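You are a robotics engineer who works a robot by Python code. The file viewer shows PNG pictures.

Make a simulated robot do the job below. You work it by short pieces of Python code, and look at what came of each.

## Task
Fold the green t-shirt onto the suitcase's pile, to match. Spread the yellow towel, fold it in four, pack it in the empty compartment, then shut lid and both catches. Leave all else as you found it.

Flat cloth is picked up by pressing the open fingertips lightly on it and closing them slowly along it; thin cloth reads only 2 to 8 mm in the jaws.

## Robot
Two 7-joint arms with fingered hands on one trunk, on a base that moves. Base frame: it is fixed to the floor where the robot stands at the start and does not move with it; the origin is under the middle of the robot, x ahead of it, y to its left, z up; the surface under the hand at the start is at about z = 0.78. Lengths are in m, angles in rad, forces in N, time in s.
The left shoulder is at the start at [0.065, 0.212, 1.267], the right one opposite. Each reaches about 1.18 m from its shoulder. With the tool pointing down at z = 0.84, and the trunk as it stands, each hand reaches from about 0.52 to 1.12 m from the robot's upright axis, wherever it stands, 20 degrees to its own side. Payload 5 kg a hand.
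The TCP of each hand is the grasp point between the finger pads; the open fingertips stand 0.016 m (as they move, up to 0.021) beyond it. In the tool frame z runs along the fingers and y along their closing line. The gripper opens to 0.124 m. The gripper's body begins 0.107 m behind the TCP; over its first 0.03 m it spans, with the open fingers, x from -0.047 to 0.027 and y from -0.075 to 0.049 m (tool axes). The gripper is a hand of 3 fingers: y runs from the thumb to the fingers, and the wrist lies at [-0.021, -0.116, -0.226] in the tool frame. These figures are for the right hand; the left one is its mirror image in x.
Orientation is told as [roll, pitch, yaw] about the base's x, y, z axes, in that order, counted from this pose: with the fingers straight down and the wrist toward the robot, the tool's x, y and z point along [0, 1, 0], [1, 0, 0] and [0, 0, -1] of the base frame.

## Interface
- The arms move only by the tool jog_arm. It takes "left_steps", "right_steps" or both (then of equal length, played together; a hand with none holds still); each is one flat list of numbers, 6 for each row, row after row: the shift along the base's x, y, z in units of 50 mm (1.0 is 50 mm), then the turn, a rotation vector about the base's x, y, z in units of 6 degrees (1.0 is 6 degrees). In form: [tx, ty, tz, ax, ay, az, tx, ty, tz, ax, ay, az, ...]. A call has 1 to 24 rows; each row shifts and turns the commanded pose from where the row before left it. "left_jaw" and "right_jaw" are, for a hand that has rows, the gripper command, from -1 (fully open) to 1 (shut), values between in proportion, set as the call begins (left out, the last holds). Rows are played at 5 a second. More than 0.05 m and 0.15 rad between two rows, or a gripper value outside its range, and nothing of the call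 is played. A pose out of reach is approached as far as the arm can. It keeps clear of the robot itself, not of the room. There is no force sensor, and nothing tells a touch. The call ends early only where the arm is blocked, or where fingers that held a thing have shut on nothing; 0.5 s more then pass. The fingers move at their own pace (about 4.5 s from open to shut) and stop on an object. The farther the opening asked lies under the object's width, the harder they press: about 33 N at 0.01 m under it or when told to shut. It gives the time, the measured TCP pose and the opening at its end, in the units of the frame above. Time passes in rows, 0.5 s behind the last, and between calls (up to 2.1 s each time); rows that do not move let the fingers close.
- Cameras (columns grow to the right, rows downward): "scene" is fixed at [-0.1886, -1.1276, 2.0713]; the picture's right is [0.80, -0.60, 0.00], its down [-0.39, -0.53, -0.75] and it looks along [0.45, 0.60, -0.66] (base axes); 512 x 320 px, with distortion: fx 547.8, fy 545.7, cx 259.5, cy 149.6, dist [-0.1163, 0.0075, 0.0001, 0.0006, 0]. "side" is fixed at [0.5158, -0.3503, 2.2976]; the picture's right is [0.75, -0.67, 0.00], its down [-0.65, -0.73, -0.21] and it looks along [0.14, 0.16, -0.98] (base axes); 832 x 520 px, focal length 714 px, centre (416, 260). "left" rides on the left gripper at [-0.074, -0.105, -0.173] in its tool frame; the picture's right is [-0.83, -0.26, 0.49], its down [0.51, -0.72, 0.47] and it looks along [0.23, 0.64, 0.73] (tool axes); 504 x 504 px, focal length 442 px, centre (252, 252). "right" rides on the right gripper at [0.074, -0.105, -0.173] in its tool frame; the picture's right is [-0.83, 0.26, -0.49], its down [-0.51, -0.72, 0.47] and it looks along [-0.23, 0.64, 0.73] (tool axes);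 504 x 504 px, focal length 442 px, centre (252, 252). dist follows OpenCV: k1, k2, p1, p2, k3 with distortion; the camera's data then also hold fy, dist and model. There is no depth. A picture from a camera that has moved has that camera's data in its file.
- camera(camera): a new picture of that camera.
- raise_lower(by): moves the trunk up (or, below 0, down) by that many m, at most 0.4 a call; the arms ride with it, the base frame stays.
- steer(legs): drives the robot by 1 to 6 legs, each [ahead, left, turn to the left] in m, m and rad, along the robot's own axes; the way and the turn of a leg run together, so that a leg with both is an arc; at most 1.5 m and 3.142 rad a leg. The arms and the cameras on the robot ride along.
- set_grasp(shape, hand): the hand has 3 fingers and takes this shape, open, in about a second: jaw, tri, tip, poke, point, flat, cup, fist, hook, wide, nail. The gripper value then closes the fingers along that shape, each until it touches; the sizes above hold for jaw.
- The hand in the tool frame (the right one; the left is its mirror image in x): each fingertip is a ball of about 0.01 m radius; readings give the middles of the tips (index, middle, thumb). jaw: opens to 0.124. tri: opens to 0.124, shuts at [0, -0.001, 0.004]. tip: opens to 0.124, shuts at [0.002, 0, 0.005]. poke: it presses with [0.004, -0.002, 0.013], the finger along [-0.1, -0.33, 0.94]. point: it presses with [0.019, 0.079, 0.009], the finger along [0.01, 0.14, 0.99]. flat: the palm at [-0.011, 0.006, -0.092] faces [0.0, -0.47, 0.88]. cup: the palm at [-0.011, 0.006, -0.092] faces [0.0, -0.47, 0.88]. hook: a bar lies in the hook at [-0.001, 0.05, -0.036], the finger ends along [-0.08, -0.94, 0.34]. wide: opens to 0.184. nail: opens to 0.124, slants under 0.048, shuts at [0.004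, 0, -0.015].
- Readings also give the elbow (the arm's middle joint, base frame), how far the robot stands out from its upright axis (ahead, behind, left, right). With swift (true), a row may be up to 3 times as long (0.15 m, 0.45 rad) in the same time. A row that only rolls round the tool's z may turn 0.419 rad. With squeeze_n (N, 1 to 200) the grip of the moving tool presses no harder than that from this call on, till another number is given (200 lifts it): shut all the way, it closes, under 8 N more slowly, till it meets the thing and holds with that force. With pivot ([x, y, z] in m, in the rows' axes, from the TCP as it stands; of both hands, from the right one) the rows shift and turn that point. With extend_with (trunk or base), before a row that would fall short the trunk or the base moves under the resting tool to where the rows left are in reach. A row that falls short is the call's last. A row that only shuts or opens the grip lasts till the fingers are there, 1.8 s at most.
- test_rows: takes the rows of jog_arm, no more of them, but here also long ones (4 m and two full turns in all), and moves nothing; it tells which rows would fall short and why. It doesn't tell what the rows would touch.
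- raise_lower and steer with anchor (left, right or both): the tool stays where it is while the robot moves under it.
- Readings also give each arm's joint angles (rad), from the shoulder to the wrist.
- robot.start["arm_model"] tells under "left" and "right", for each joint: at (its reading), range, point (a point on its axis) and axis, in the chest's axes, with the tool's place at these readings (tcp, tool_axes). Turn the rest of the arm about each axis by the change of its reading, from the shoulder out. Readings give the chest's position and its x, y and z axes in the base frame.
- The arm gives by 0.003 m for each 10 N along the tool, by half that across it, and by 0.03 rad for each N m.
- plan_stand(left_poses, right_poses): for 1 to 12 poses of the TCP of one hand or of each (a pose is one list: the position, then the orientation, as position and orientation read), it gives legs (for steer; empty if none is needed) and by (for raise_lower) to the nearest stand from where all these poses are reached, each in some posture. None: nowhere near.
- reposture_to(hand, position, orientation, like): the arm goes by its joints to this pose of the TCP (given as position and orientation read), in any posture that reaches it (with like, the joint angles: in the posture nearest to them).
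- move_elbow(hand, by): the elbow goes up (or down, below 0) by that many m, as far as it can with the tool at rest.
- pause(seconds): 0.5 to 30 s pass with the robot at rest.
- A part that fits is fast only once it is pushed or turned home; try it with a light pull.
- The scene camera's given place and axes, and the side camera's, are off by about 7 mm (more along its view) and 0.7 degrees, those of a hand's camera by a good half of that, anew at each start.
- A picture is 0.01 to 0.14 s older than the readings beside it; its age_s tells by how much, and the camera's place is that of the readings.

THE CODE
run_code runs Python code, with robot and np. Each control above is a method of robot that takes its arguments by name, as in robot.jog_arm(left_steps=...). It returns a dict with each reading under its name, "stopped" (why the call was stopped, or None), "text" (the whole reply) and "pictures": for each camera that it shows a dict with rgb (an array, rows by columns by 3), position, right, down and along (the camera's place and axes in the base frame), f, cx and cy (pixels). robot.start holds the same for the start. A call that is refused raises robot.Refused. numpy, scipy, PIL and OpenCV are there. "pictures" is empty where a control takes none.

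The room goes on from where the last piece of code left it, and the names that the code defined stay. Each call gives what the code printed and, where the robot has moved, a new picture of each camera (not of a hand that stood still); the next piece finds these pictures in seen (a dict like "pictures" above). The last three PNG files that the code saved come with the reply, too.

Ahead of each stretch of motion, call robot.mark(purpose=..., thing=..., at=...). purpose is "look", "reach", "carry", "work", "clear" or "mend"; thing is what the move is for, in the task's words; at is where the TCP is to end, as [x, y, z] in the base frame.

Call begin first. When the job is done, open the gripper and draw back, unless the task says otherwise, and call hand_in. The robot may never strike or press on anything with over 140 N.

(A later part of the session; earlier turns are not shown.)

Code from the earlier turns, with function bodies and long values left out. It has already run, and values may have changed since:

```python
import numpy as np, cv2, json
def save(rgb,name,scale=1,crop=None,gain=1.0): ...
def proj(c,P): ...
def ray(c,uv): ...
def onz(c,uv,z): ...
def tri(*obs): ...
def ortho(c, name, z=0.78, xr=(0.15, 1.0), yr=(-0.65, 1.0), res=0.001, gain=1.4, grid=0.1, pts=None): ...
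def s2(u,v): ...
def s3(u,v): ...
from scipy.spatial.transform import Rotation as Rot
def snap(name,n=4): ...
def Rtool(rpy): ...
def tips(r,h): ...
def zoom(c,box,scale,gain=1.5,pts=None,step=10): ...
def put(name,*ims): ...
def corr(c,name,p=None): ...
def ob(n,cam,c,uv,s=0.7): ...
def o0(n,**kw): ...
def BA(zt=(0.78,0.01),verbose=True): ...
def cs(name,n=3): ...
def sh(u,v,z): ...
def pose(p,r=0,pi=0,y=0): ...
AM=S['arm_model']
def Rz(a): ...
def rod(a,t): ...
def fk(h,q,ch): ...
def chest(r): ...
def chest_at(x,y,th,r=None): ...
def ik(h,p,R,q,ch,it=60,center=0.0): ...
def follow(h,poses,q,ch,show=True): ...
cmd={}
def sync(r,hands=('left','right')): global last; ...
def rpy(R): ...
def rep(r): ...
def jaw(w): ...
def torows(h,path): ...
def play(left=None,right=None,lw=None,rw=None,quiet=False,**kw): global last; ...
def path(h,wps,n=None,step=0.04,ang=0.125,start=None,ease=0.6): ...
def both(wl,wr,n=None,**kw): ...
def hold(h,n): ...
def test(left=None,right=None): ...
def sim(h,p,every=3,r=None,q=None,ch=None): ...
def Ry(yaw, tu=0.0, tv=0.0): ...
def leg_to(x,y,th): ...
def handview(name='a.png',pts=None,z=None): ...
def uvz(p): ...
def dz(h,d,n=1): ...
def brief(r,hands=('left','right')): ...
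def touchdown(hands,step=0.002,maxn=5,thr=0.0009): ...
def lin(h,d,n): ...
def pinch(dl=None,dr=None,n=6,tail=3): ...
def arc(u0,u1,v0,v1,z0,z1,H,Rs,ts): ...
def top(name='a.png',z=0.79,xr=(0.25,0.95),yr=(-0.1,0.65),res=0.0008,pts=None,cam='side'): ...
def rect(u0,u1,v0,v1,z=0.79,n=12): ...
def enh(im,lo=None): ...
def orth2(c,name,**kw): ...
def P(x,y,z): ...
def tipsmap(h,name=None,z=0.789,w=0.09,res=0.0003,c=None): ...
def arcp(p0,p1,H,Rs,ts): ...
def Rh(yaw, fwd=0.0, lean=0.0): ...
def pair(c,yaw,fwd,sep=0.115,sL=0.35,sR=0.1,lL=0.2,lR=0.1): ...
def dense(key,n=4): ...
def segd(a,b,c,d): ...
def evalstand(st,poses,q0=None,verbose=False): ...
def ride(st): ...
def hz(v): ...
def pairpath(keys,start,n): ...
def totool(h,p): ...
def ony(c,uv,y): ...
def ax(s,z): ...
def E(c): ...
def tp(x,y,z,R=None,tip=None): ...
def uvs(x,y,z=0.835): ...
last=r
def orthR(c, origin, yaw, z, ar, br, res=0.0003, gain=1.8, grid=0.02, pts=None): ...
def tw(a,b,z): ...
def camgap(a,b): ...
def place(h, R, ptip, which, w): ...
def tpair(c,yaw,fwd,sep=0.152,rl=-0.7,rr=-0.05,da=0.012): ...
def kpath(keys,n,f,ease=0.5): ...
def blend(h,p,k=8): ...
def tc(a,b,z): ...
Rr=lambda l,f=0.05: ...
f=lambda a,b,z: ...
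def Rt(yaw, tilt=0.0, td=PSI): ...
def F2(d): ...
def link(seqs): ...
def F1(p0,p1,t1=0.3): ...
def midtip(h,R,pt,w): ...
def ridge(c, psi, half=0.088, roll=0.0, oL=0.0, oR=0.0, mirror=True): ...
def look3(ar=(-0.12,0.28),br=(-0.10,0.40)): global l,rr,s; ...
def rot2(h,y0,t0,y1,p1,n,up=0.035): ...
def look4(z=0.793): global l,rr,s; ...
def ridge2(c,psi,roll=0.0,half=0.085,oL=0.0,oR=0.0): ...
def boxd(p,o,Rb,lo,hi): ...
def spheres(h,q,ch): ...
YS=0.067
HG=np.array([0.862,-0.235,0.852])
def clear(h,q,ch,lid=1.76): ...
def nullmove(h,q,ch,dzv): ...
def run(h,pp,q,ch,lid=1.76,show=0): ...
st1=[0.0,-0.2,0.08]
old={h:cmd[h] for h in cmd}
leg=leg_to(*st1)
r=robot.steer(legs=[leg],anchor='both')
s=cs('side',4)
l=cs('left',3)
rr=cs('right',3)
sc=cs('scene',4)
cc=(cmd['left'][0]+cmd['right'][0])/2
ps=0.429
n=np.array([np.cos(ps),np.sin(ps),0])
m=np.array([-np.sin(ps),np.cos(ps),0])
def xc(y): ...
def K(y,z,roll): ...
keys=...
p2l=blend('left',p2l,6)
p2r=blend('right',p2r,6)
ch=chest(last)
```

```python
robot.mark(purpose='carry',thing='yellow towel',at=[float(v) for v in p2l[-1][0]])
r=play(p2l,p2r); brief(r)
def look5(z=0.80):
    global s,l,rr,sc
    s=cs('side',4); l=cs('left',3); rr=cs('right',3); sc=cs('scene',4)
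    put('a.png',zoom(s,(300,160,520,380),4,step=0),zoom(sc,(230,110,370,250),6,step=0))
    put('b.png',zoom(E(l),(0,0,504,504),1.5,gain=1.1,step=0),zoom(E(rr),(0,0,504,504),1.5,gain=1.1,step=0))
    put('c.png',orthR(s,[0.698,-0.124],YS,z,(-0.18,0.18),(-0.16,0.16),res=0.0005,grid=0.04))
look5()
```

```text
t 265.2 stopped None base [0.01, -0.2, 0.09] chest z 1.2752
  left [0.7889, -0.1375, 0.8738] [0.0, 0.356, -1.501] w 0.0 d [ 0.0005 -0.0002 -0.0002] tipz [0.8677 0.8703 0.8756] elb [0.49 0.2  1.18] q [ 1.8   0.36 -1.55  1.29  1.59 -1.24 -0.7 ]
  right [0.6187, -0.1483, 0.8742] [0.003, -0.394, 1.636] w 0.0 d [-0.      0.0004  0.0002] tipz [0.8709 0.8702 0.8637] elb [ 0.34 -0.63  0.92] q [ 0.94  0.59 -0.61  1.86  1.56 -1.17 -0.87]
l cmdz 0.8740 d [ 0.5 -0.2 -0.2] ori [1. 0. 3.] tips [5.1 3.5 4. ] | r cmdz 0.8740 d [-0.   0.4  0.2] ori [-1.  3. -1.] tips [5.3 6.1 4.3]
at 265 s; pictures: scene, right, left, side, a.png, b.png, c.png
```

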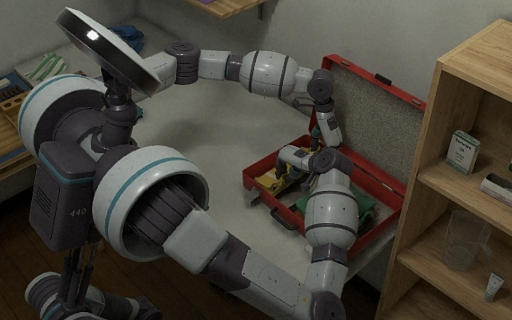

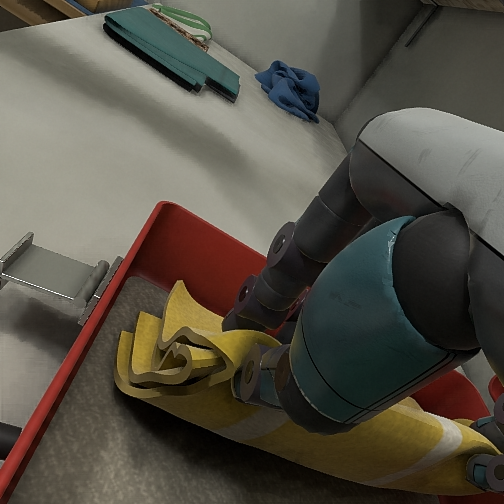

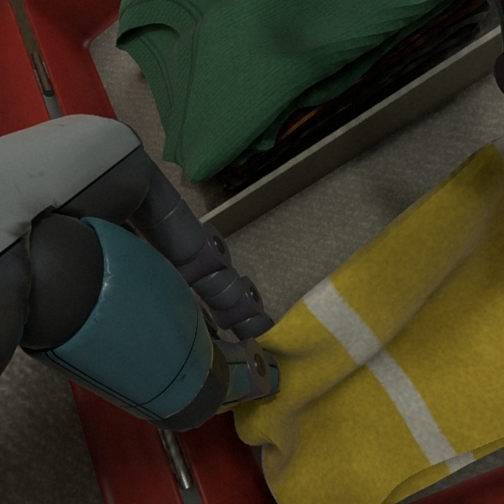

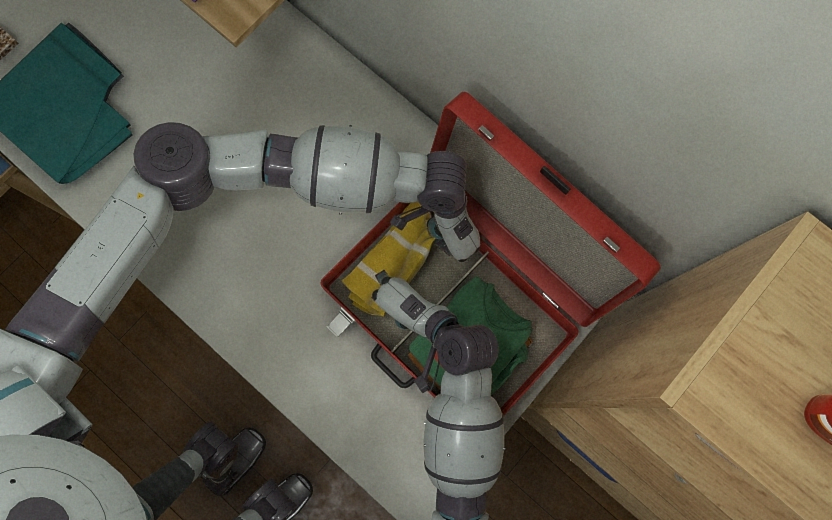

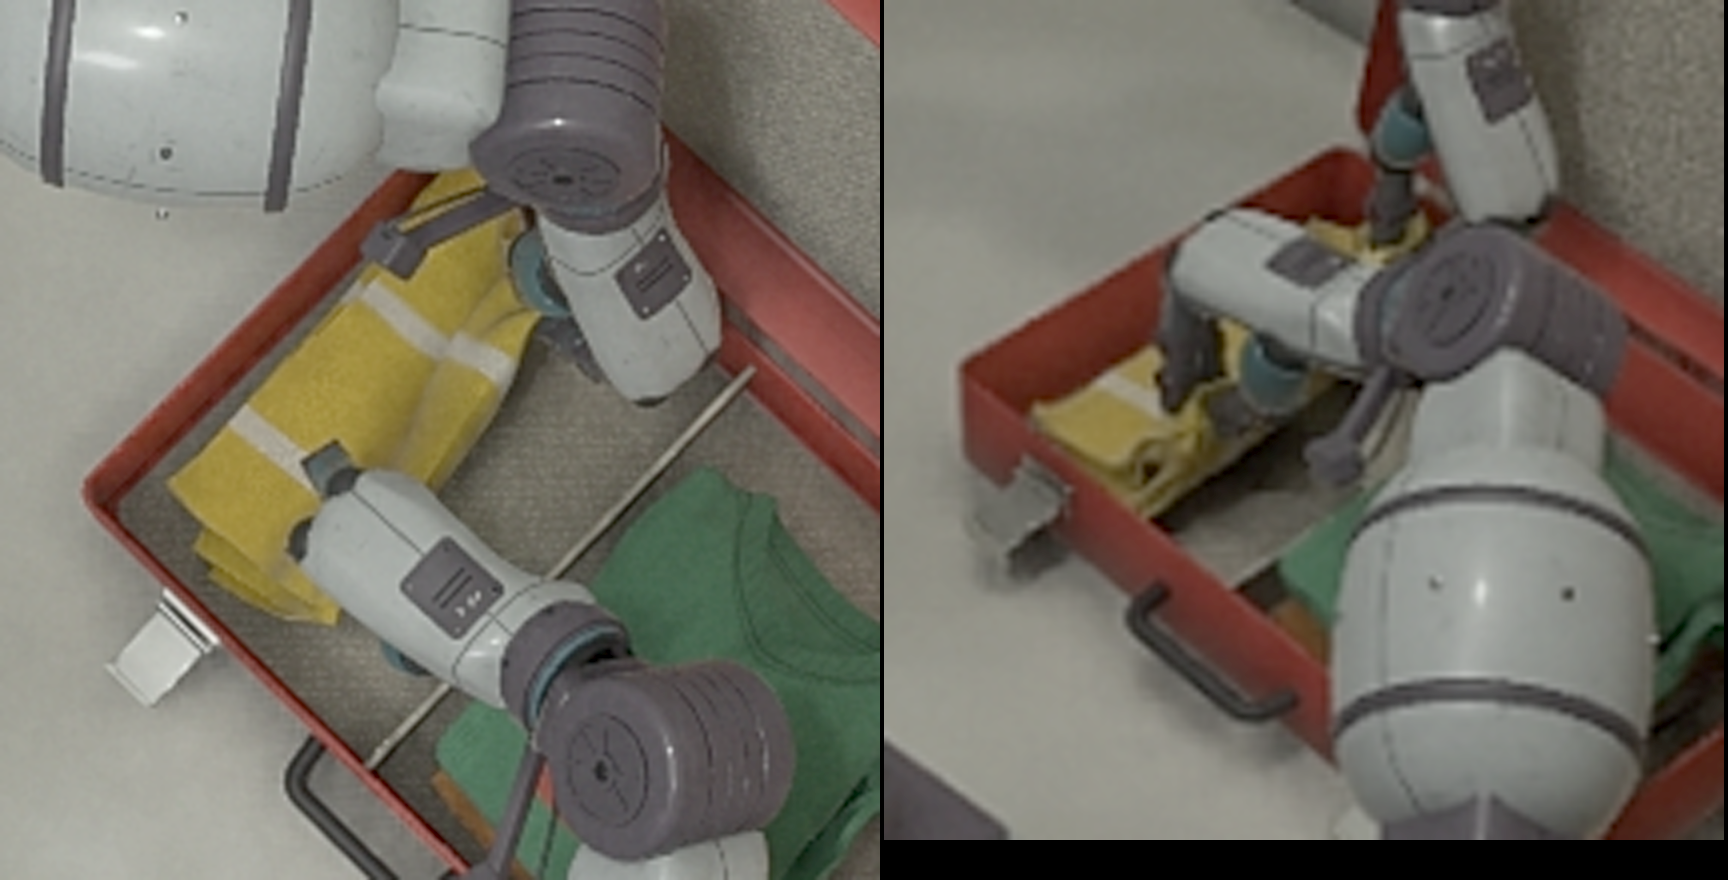

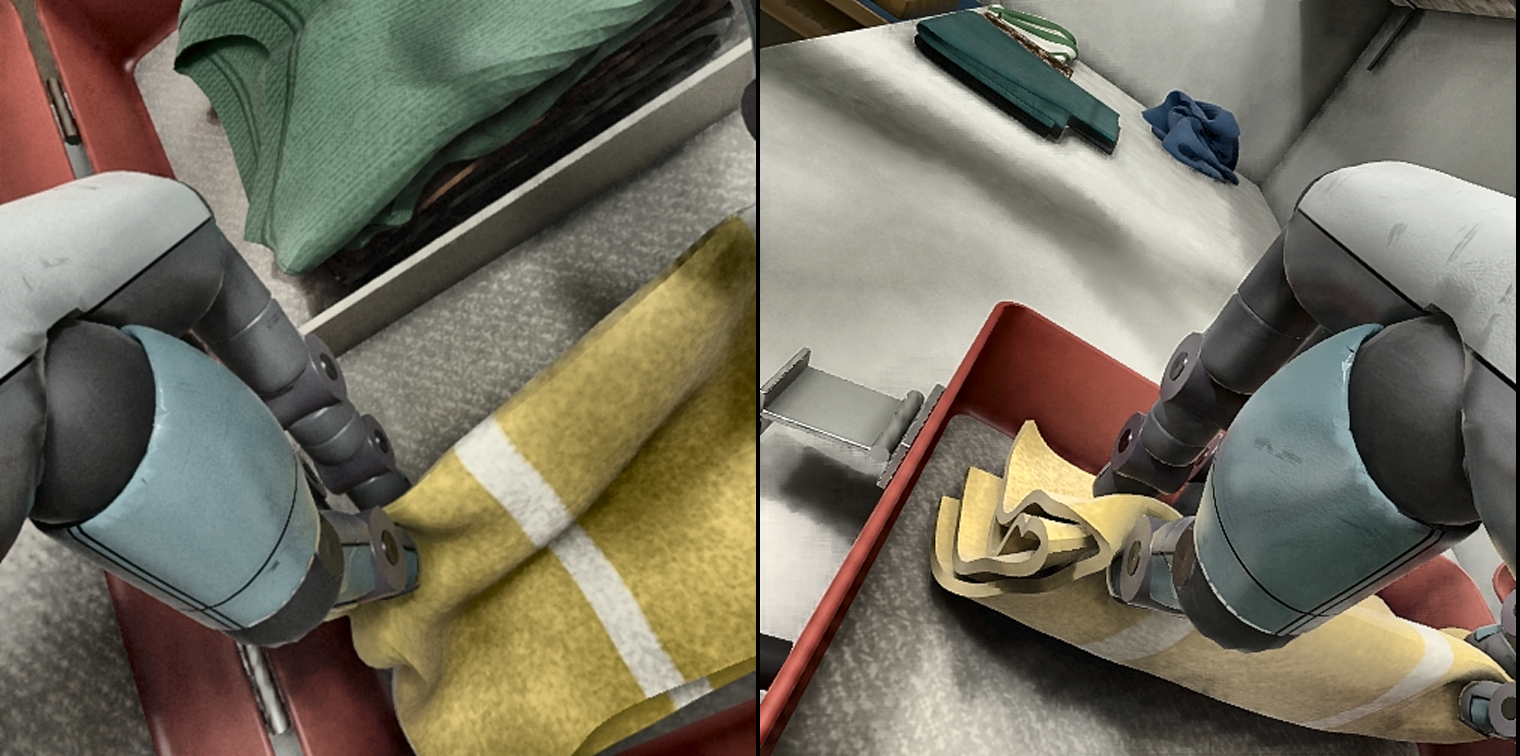

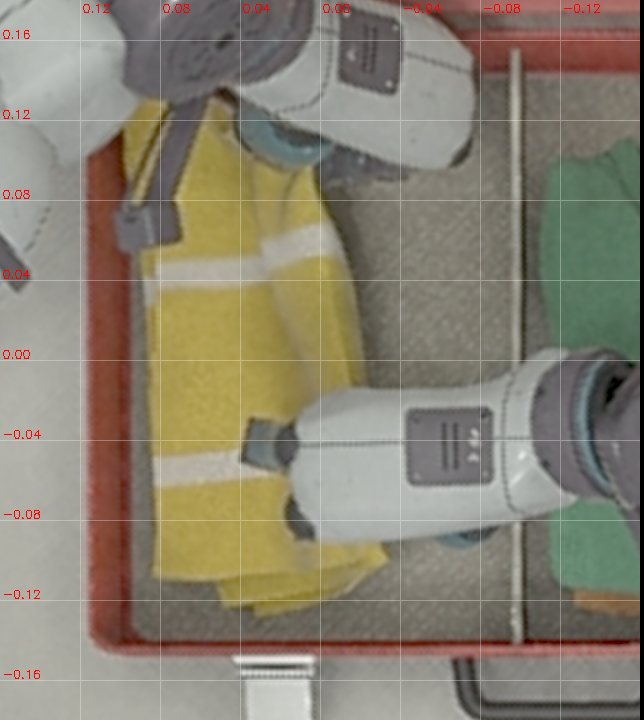

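```python
keys=[K(-0.143,0.874,0.38),K(-0.165,0.867,0.33),K(-0.183,0.856,0.27)]
p3l,p3r=kpath(keys,7,ridge2)
print(run('left',p3l,np.array(last['left_joint angles']),chest(last))[1:],run('right',p3r,np.array(last['right_joint angles']),chest(last))[1:])
r=play(p3l,p3r); brief(r); look5()
```

```text
(array([0.138, 0.032, 0.268, 0.138]), np.float64(0.73), np.float64(0.0001)) (array([0.472, 0.187, 0.111, 0.094]), np.float64(0.65), np.float64(0.0001))
t 267.2 stopped None base [0.01, -0.2, 0.09] chest z 1.2752
  left [0.7911, -0.1772, 0.856] [0.002, 0.242, -1.503] w 0.0 d [0.0001 0.0001 0.    ] tipz [0.8502 0.8525 0.8564] elb [0.49 0.18 1.15] q [ 1.74  0.33 -1.5   1.26  1.61 -1.17 -0.74]
  right [0.6218, -0.1888, 0.8561] [-0.002, -0.286, 1.637] w 0.0 d [ 0.0004 -0.0001  0.0001] tipz [0.8523 0.8528 0.8472] elb [ 0.34 -0.65  0.94] q [ 0.95  0.65 -0.63  1.86  1.52 -1.22 -0.86]
l cmdz 0.8560 d [0.1 0.1 0. ] ori [-3. -2.  0.] tips [4.8 3.5 3.6] | r cmdz 0.8560 d [ 0.4 -0.1  0.1] ori [ 1. -2. -1.] tips [5.1 5.  4.3]
at 267 s; pictures: scene, right, left, side, a.png, b.png, c.png
```

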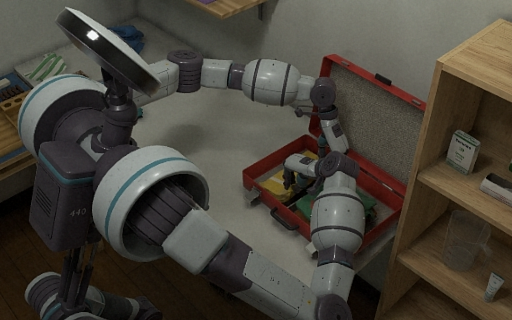

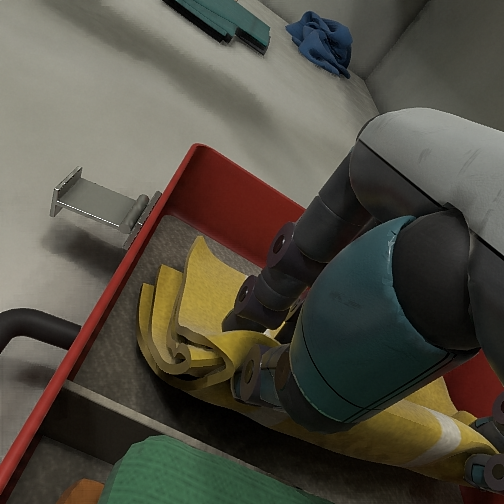

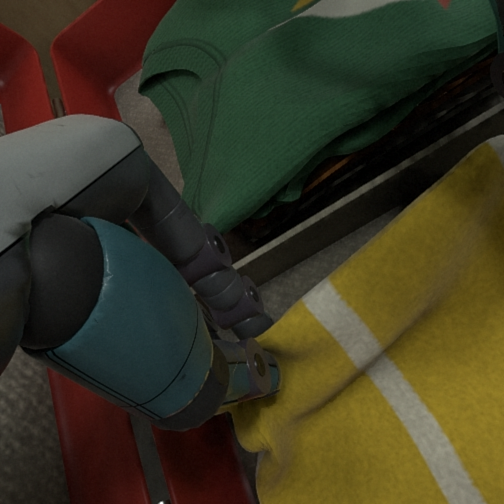

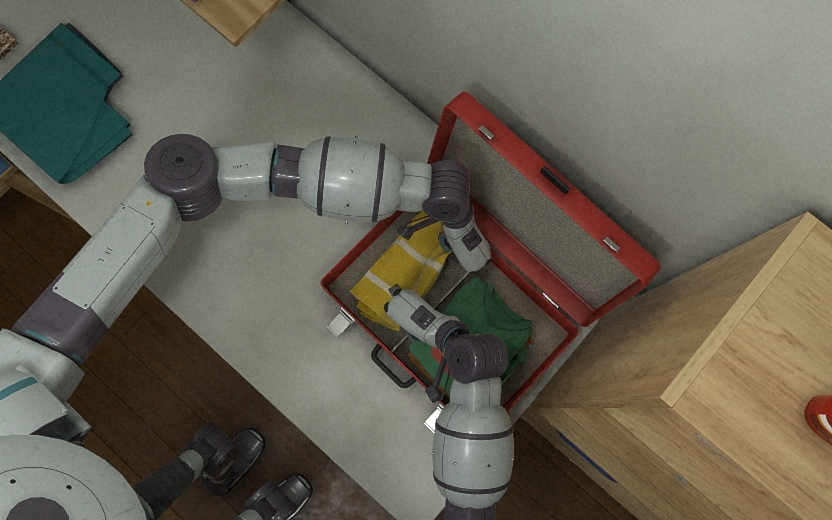

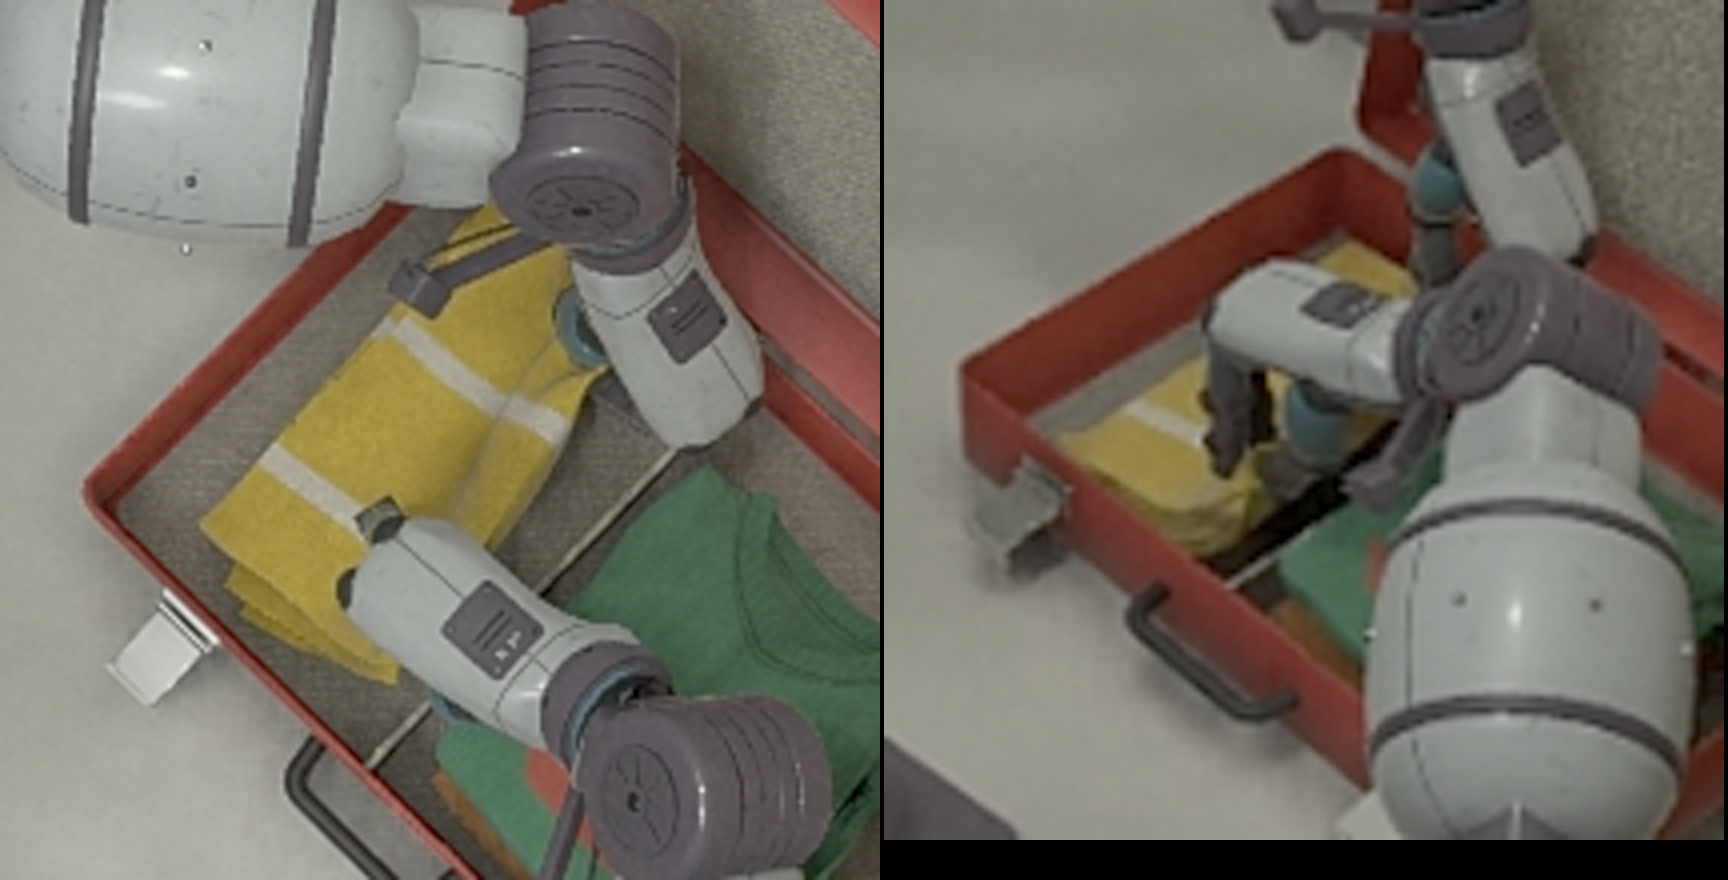

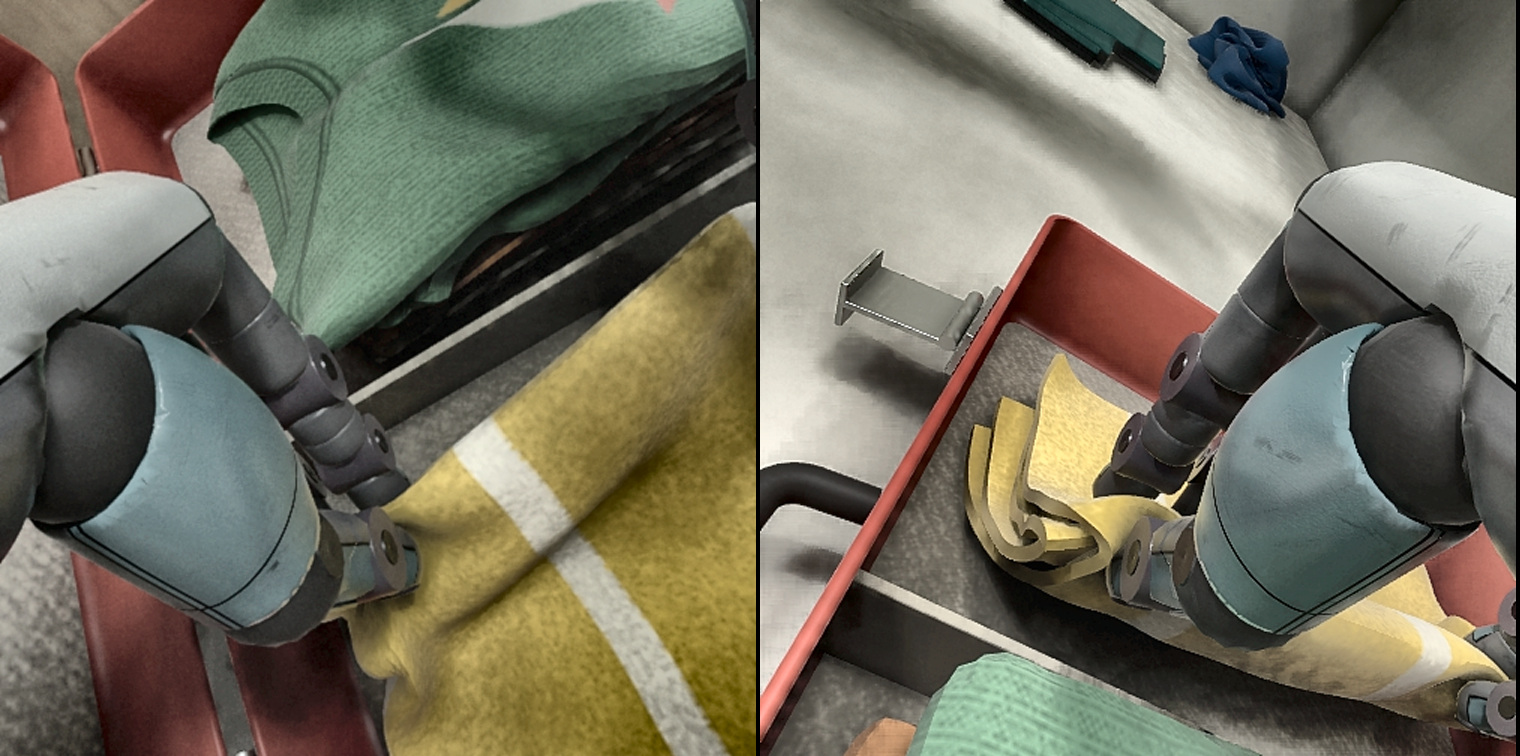

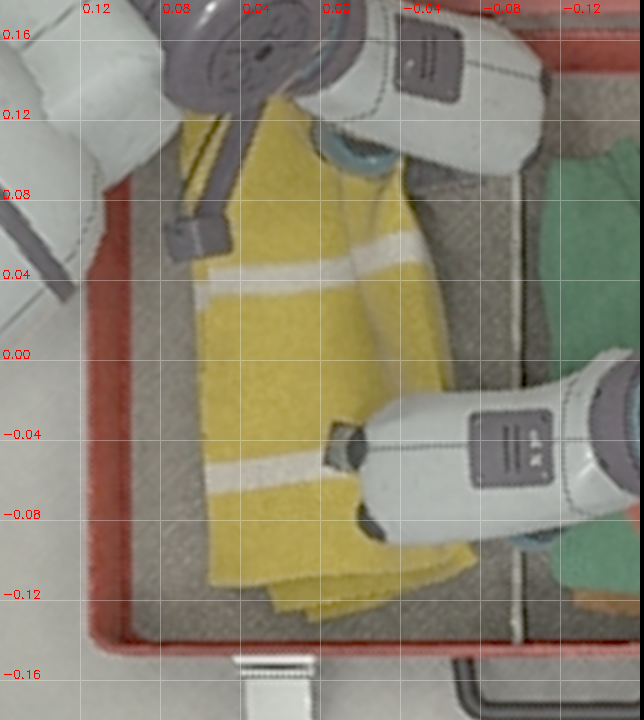

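```python
def ridge3(c,psi,roll,o,half=0.0855): return ridge2(c,psi,roll,half,o,o)
def K3(y,z,roll,o): return ([xc(y),y,z],YS,roll,o)
def clear_case(h,q,ch,top=0.868):
    Pp,rad=spheres(h,q,ch)
    return (boxd(Pp,HG*[1,1,0],Rz(YS),[-0.30,-0.226,0],[0,0.226,top])-rad).min()
def run2(h,pp,q,ch,lid=1.76):
    out=[]
    for p,R in pp:
        q,e,J=ik(h,p,R,q,ch); out.append(np.r_[clear(h,q,ch,lid),clear_case(h,q,ch),np.minimum(q-AM[h]['rg'][:,0],AM[h]['rg'][:,1]-q).min(),-e])
    return q,np.round(np.min(out,0),3),np.round(J[3],2)
for ro in(0.7,0.85,1.0):
    keys=[K3(-0.183,0.856,0.27,0),K3(-0.15,0.905,0.45,0.06),K3(-0.085,0.945,ro,0.15)]
    p4l,p4r=kpath(keys,12,ridge3)
    keys=[K3(-0.085,0.945,ro,0.15),K3(-0.08,0.92,ro,0.15),K3(-0.115,0.897,ro-0.1,0.12),K3(-0.15,0.876,0.5,0.08),K3(-0.175,0.856,0.28,0.05)]
    p5l,p5r=kpath(keys,14,ridge3)
    ch=chest(last)
    for de in(0,0.08):
        qr=np.array(last['right_joint angles']); qr=nullmove('right',qr,ch,de) if de else qr
        print(ro,de,run2('left',p4l+p5l,np.array(last['left_joint angles']),ch)[1:],run2('right',p4r+p5r,qr,ch)[1:],camgap(p4l+p5l,p4r+p5r).min())
```

```text
0.7 0 (array([ 0.127,  0.034,  0.269,  0.137,  0.054,  0.586, -0.   ]), array([0.48, 0.19, 1.15])) (array([ 0.418,  0.149,  0.103,  0.039,  0.017,  0.653, -0.   ]), array([ 0.34, -0.64,  0.94])) 0.028
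0.7 0.08 (array([ 0.127,  0.034,  0.269,  0.137,  0.054,  0.586, -0.   ]), array([0.48, 0.19, 1.15])) (array([ 0.418,  0.149,  0.089,  0.116,  0.039,  0.653, -0.   ]), array([ 0.38, -0.69,  1.01])) 0.028
0.85 0 (array([ 0.134,  0.035,  0.27 ,  0.137,  0.054,  0.501, -0.   ]), array([0.48, 0.19, 1.15])) (array([ 0.434,  0.143,  0.104,  0.025, -0.01 ,  0.653, -0.   ]), array([ 0.34, -0.64,  0.94])) 0.028
0.85 0.08 (array([ 0.134,  0.035,  0.27 ,  0.137,  0.054,  0.501, -0.   ]), array([0.48, 0.19, 1.15])) (array([ 0.434,  0.143,  0.09 ,  0.084,  0.007,  0.653, -0.   ]), array([ 0.38, -0.69,  1.01])) 0.028
1.0 0 (array([ 0.135,  0.036,  0.257,  0.132,  0.049,  0.418, -0.   ]), array([0.48, 0.19, 1.15])) (array([ 0.448,  0.136,  0.104,  0.018, -0.038,  0.654, -0.   ]), array([ 0.34, -0.64,  0.94])) 0.028
1.0 0.08 (array([ 0.135,  0.036,  0.257,  0.132,  0.049,  0.418, -0.   ]), array([0.48, 0.19, 1.15])) (array([ 0.448,  0.136,  0.089,  0.054, -0.024,  0.567, -0.   ]), array([ 0.38, -0.69,  1.01])) 0.028
at 267 s; pictures: none, as the robot has not moved
```

```python
ro=0.72
keys=[K3(-0.183,0.856,0.27,0),K3(-0.155,0.905,0.45,0.06),K3(-0.09,0.945,ro,0.15)]
p4l,p4r=kpath(keys,12,ridge3)
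robot.mark(purpose='mend',thing='yellow towel',at=[float(v) for v in p4l[-1][0]])
r=play(p4l,p4r); brief(r); look5()
```

```text
t 270.2 stopped None base [0.01, -0.2, 0.09] chest z 1.2752
  left [0.7856, -0.0846, 0.9449] [0.143, 0.695, -1.512] w 0.0 d [ 0.0003 -0.0003 -0.0001] tipz [0.9372 0.9429 0.9513] elb [0.5  0.2  1.25] q [ 1.96  0.36 -1.67  1.41  1.43 -1.43 -0.63]
  right [0.6154, -0.0957, 0.9448] [0.154, -0.733, 1.633] w 0.0 d [ 0.0007  0.     -0.0002] tipz [0.9448 0.9423 0.9297] elb [ 0.34 -0.57  0.9 ] q [ 0.92  0.45 -0.51  1.76  1.85 -1.2  -0.96]
l cmdz 0.9450 d [ 0.3 -0.3 -0.1] ori [-0.  3. -1.] tips [5.5 4.6 3.6] | r cmdz 0.9450 d [ 0.7  0.  -0.2] ori [-2.  1. -0.] tips [4.8 6.9 4.3]
at 272 s; pictures: scene, right, left, side, a.png, b.png, c.png
```

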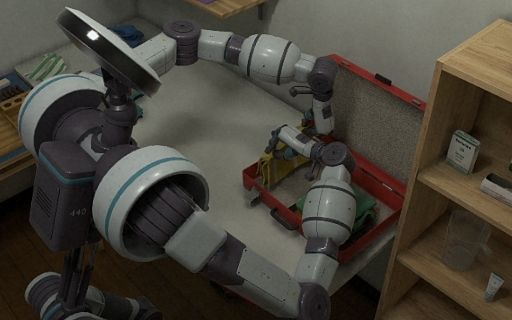

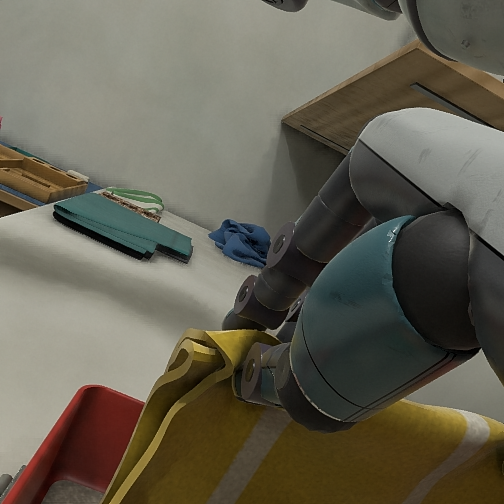

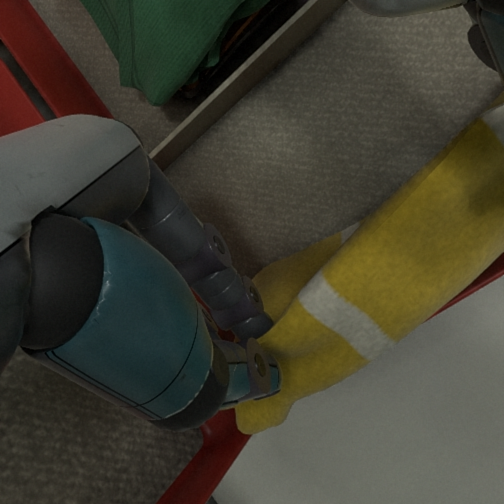

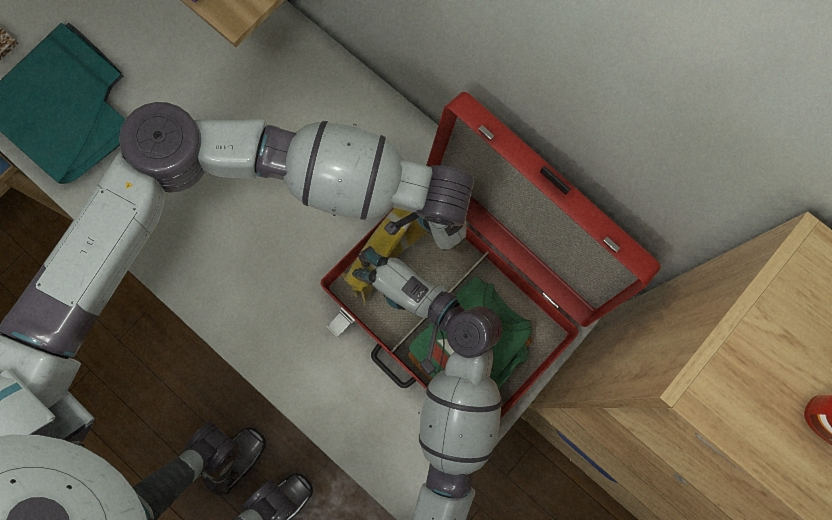

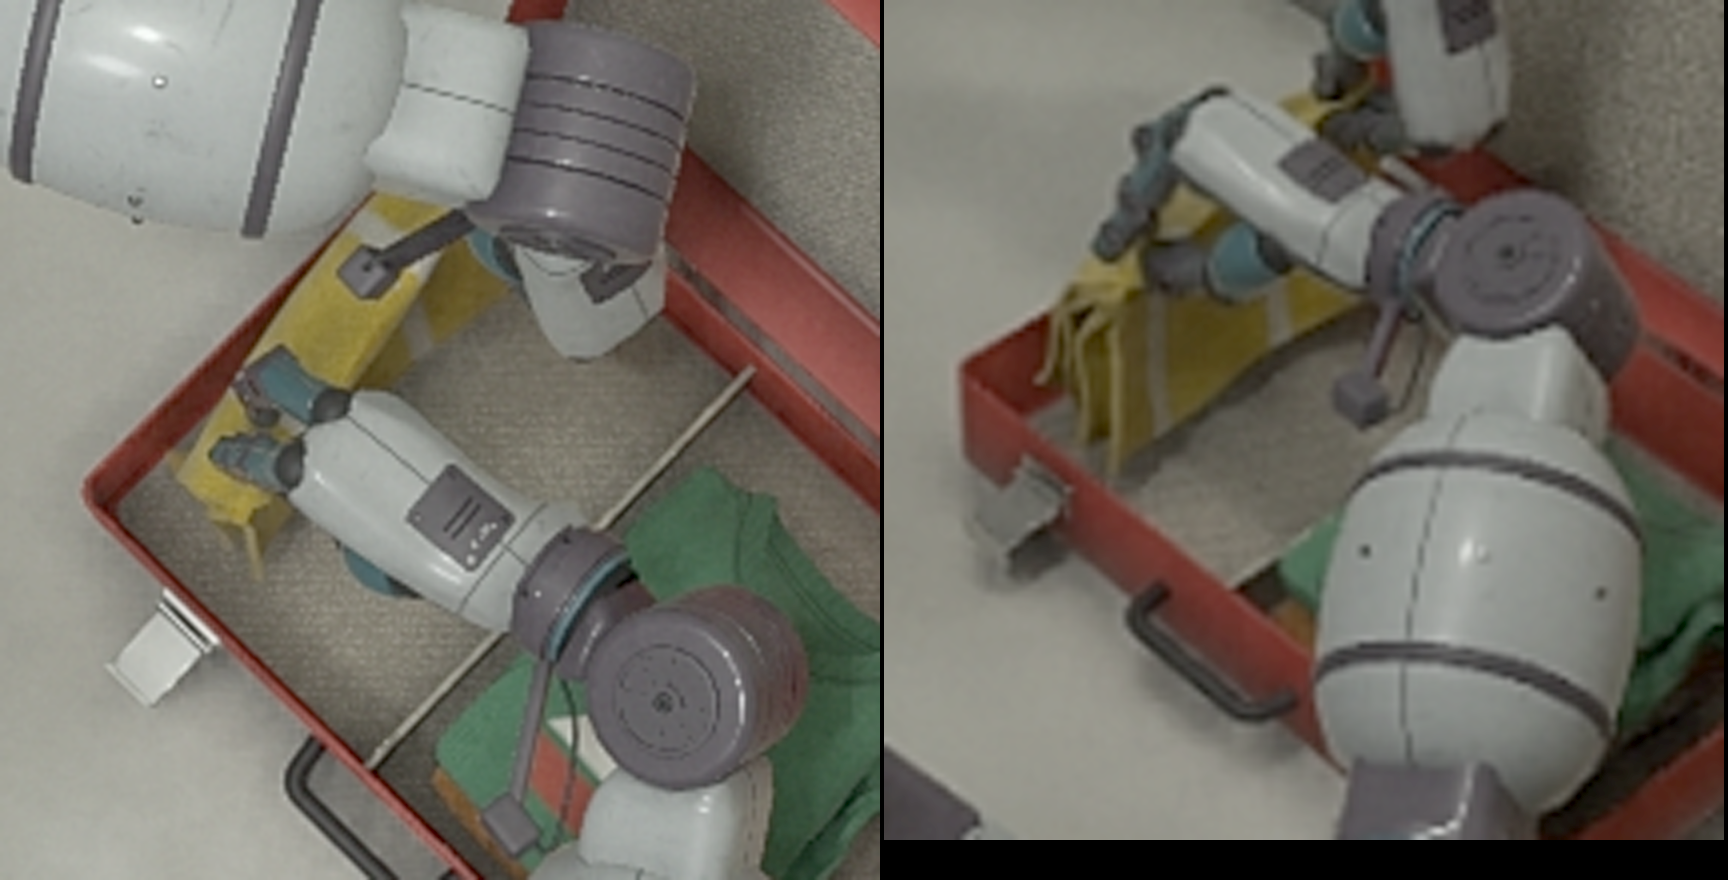

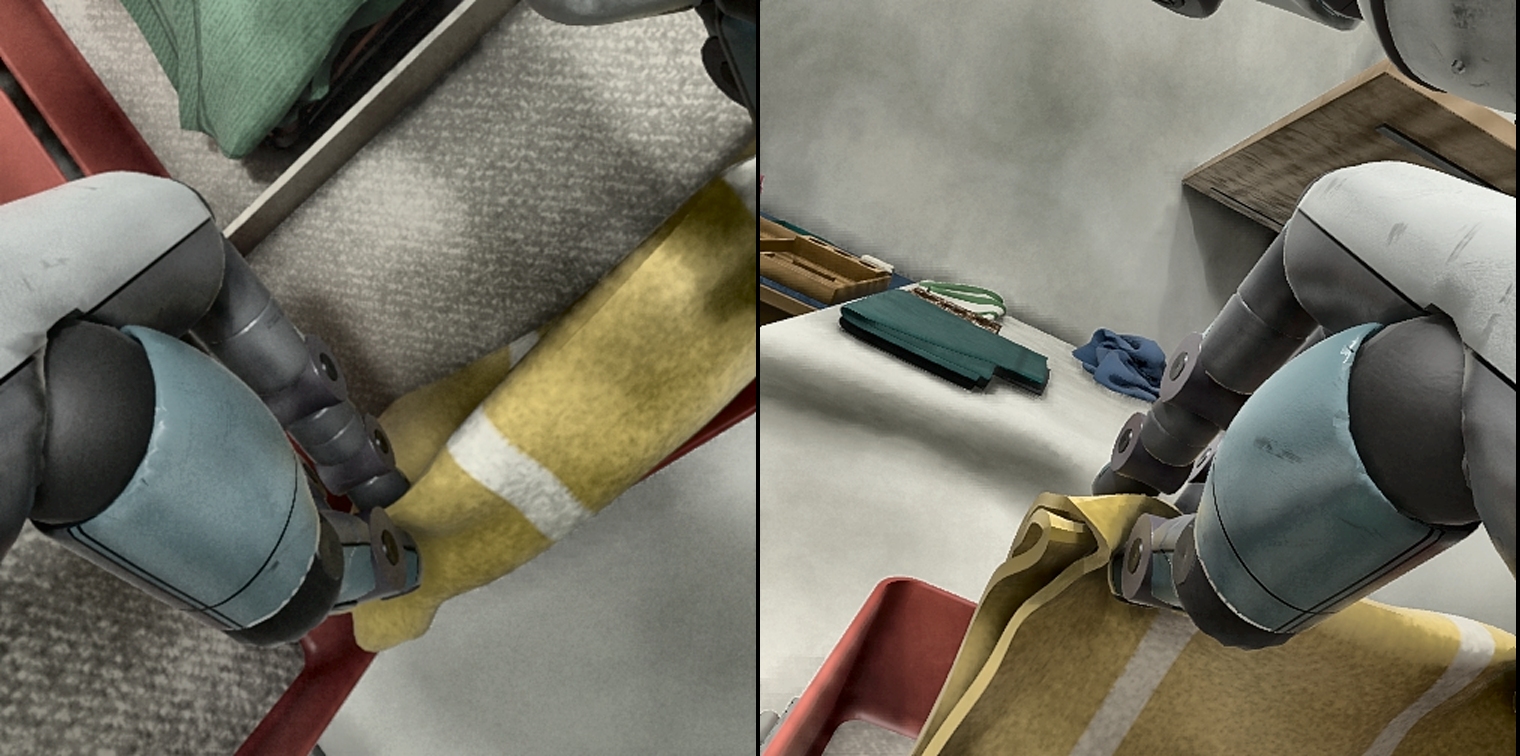

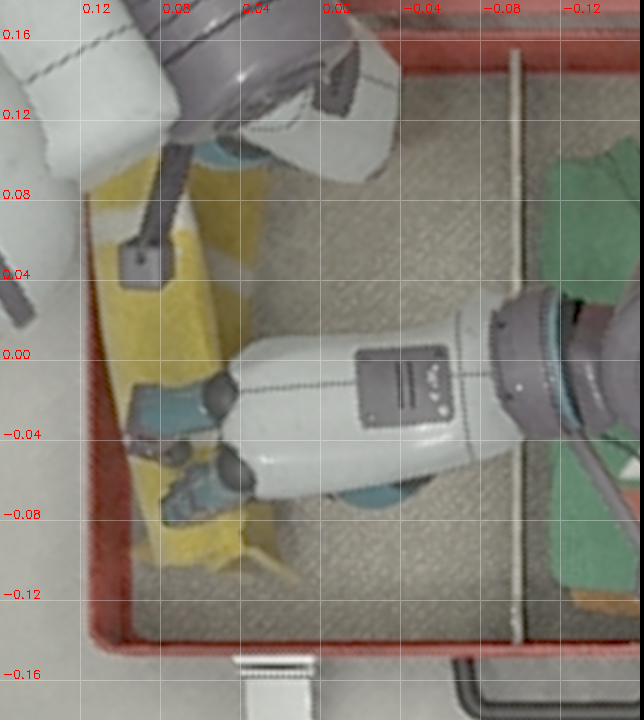

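```python
OC=np.array([0.698,-0.124,0]); nS=np.array([np.cos(YS),np.sin(YS),0]); mS=np.array([-np.sin(YS),np.cos(YS),0])
def ab(p): return np.round([(p-OC)@nS,(p-OC)@mS,p[2]],3)
for nm,obs in(('outer right',[(s,(365,304.5)),(sc,(268.5,190))]),('inner right',[(s,(355.5,293.8)),(sc,(262.7,183.8))]),('outer left',[(s,(341.5,275)),(sc,(255.2,174.2))]),('stripe far, right half edge',[(s,(405.5,248)),(sc,(297,166.3)),(l,(345,238))])):
    p,e=tri(*obs); print(nm,ab(p),np.round(e,4))
print(ab(cmd['left'][0]),ab(cmd['right'][0]))
put('a.png',zoom(cs('scene',10),(240,140,320,205),12,step=5))
put('b.png',zoom(cs('side',10),(320,200,440,320),8,step=10))
```

```text
outer right [-0.11   0.009  0.808] [0.0005 0.0005]
inner right [-0.108  0.039  0.814] [0.0001 0.0001]
outer left [-0.101  0.087  0.818] [0.0005 0.0005]
stripe far, right half edge [0.04 0.03 0.81] [0.0045 0.0004 0.0045]
[0.09  0.034 0.945] [-0.081  0.034  0.945]
at 272 s; pictures: a.png, b.png
```

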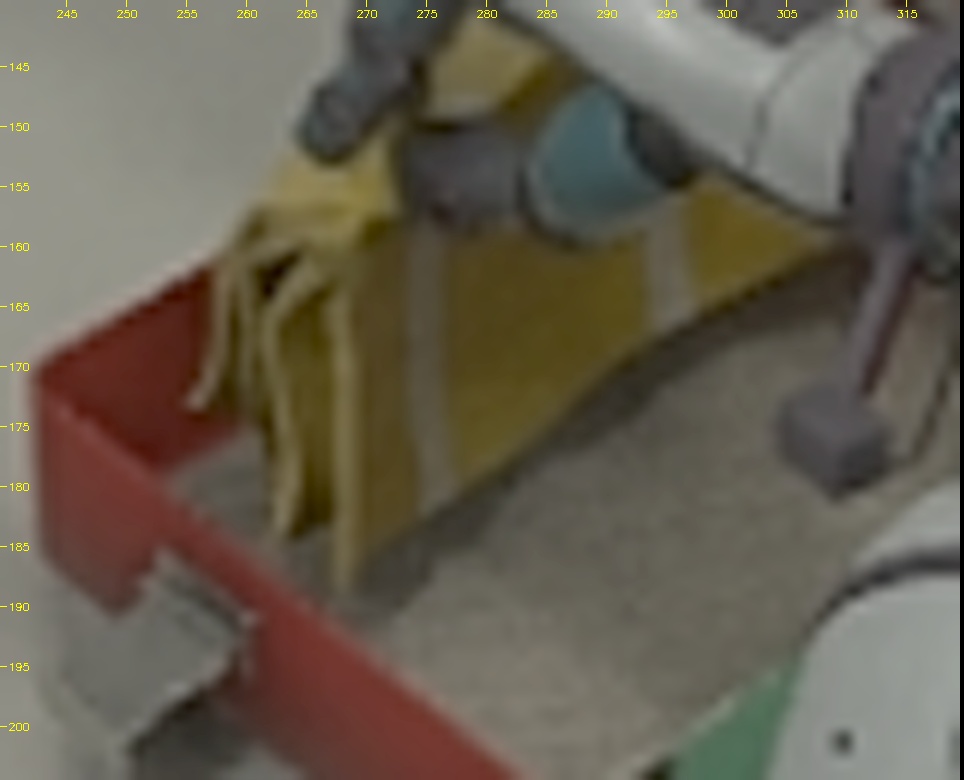

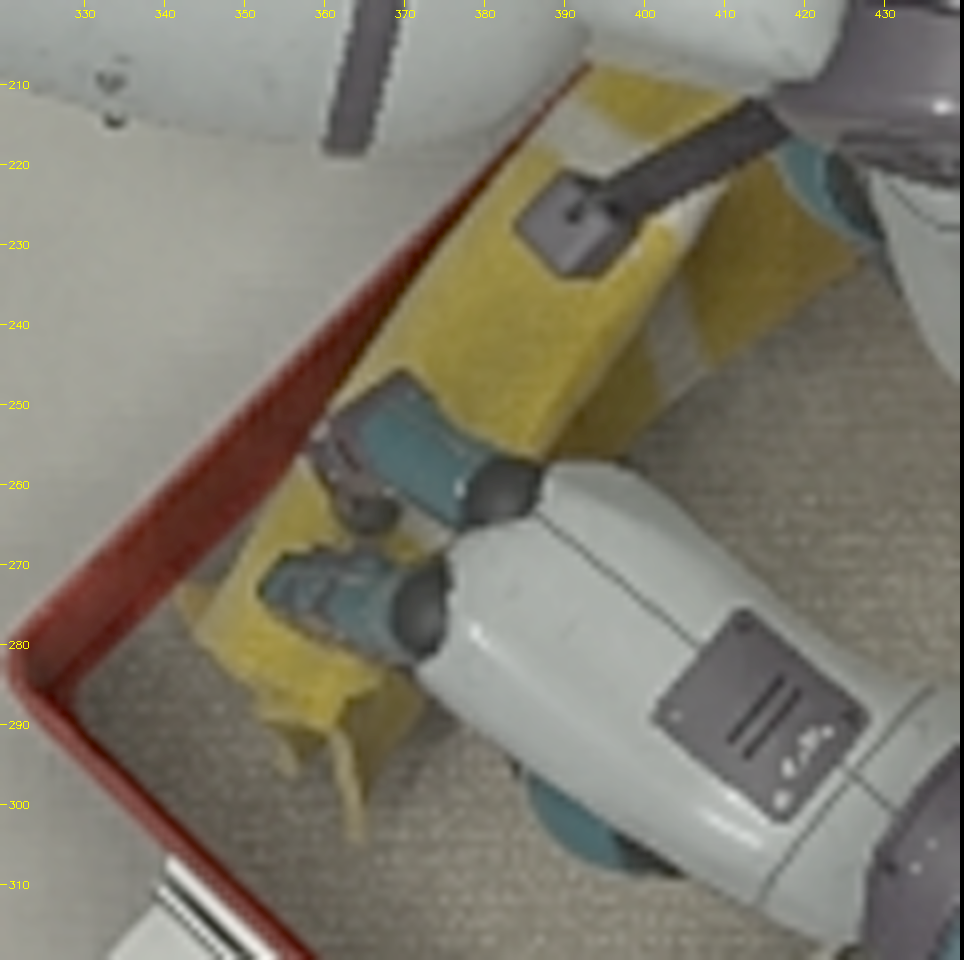

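```python
def KB(b,z,roll,o,a=0.001): p=OC+a*nS+b*mS; return ([p[0],p[1],z],YS,roll,o)
keys=[KB(0.034,0.945,ro,0.15,0.0045),KB(0.058,0.943,ro,0.15),KB(0.064,0.934,ro,0.15),KB(0.05,0.925,ro,0.15),KB(0.02,0.917,ro,0.15),KB(-0.008,0.902,ro-0.02,0.13),KB(-0.028,0.886,0.62,0.11)]
p5l,p5r=kpath(keys,20,ridge3,ease=0.2)
ch=chest(last)
print(run2('left',p5l,np.array(last['left_joint angles']),ch)[1:],run2('right',p5r,np.array(last['right_joint angles']),ch)[1:],camgap(p5l,p5r).min())
print([ab((a[0]+b[0])/2)[1:].tolist() for a,b in zip(p5l,p5r)])
```

```text
(array([ 0.122,  0.065,  0.268,  0.145,  0.062,  0.578, -0.   ]), array([0.51, 0.16, 1.2 ])) (array([ 0.403,  0.151,  0.098,  0.034,  0.012,  0.753, -0.   ]), array([ 0.31, -0.62,  0.9 ])) 0.028
[[0.041, 0.945], [0.048, 0.945], [0.053, 0.944], [0.059, 0.943], [0.063, 0.937], [0.062, 0.931], [0.054, 0.927], [0.046, 0.924], [0.037, 0.921], [0.029, 0.919], [0.02, 0.917], [0.012, 0.914], [0.004, 0.91], [-0.003, 0.905], [-0.009, 0.902], [-0.014, 0.898], [-0.018, 0.895], [-0.022, 0.892], [-0.025, 0.889], [-0.028, 0.886]]
at 272 s; pictures: none, as the robot has not moved
```

```python
robot.mark(purpose='carry',thing='yellow towel',at=[0.79,-0.17,0.856])
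r=play(p5l,p5r); brief(r); look5()
```

```text
t 276.4 stopped None base [0.01, -0.2, 0.09] chest z 1.2748
  left [0.7864, -0.1468, 0.8855] [0.106, 0.6, -1.506] w 0.0 d [ 0.0002 -0.0007 -0.0005] tipz [0.8773 0.8842 0.8906] elb [0.51 0.16 1.2 ] q [ 1.88  0.28 -1.65  1.32  1.43 -1.34 -0.6 ]
  right [0.6156, -0.1577, 0.886] [0.115, -0.637, 1.635] w 0.0 d [ 0.     -0.0001  0.    ] tipz [0.8853 0.8829 0.872 ] elb [ 0.32 -0.62  0.9 ] q [ 0.86  0.54 -0.49  1.75  1.83 -1.22 -1.05]
l cmdz 0.8860 d [ 0.2 -0.7 -0.5] ori [5. 2. 2.] tips [5.4 3.7 3.6] | r cmdz 0.8860 d [ 0.  -0.1  0. ] ori [2. 3. 2.] tips [4.8 6.9 4.3]
at 276 s; pictures: scene, right, left, side, a.png, b.png, c.png
```

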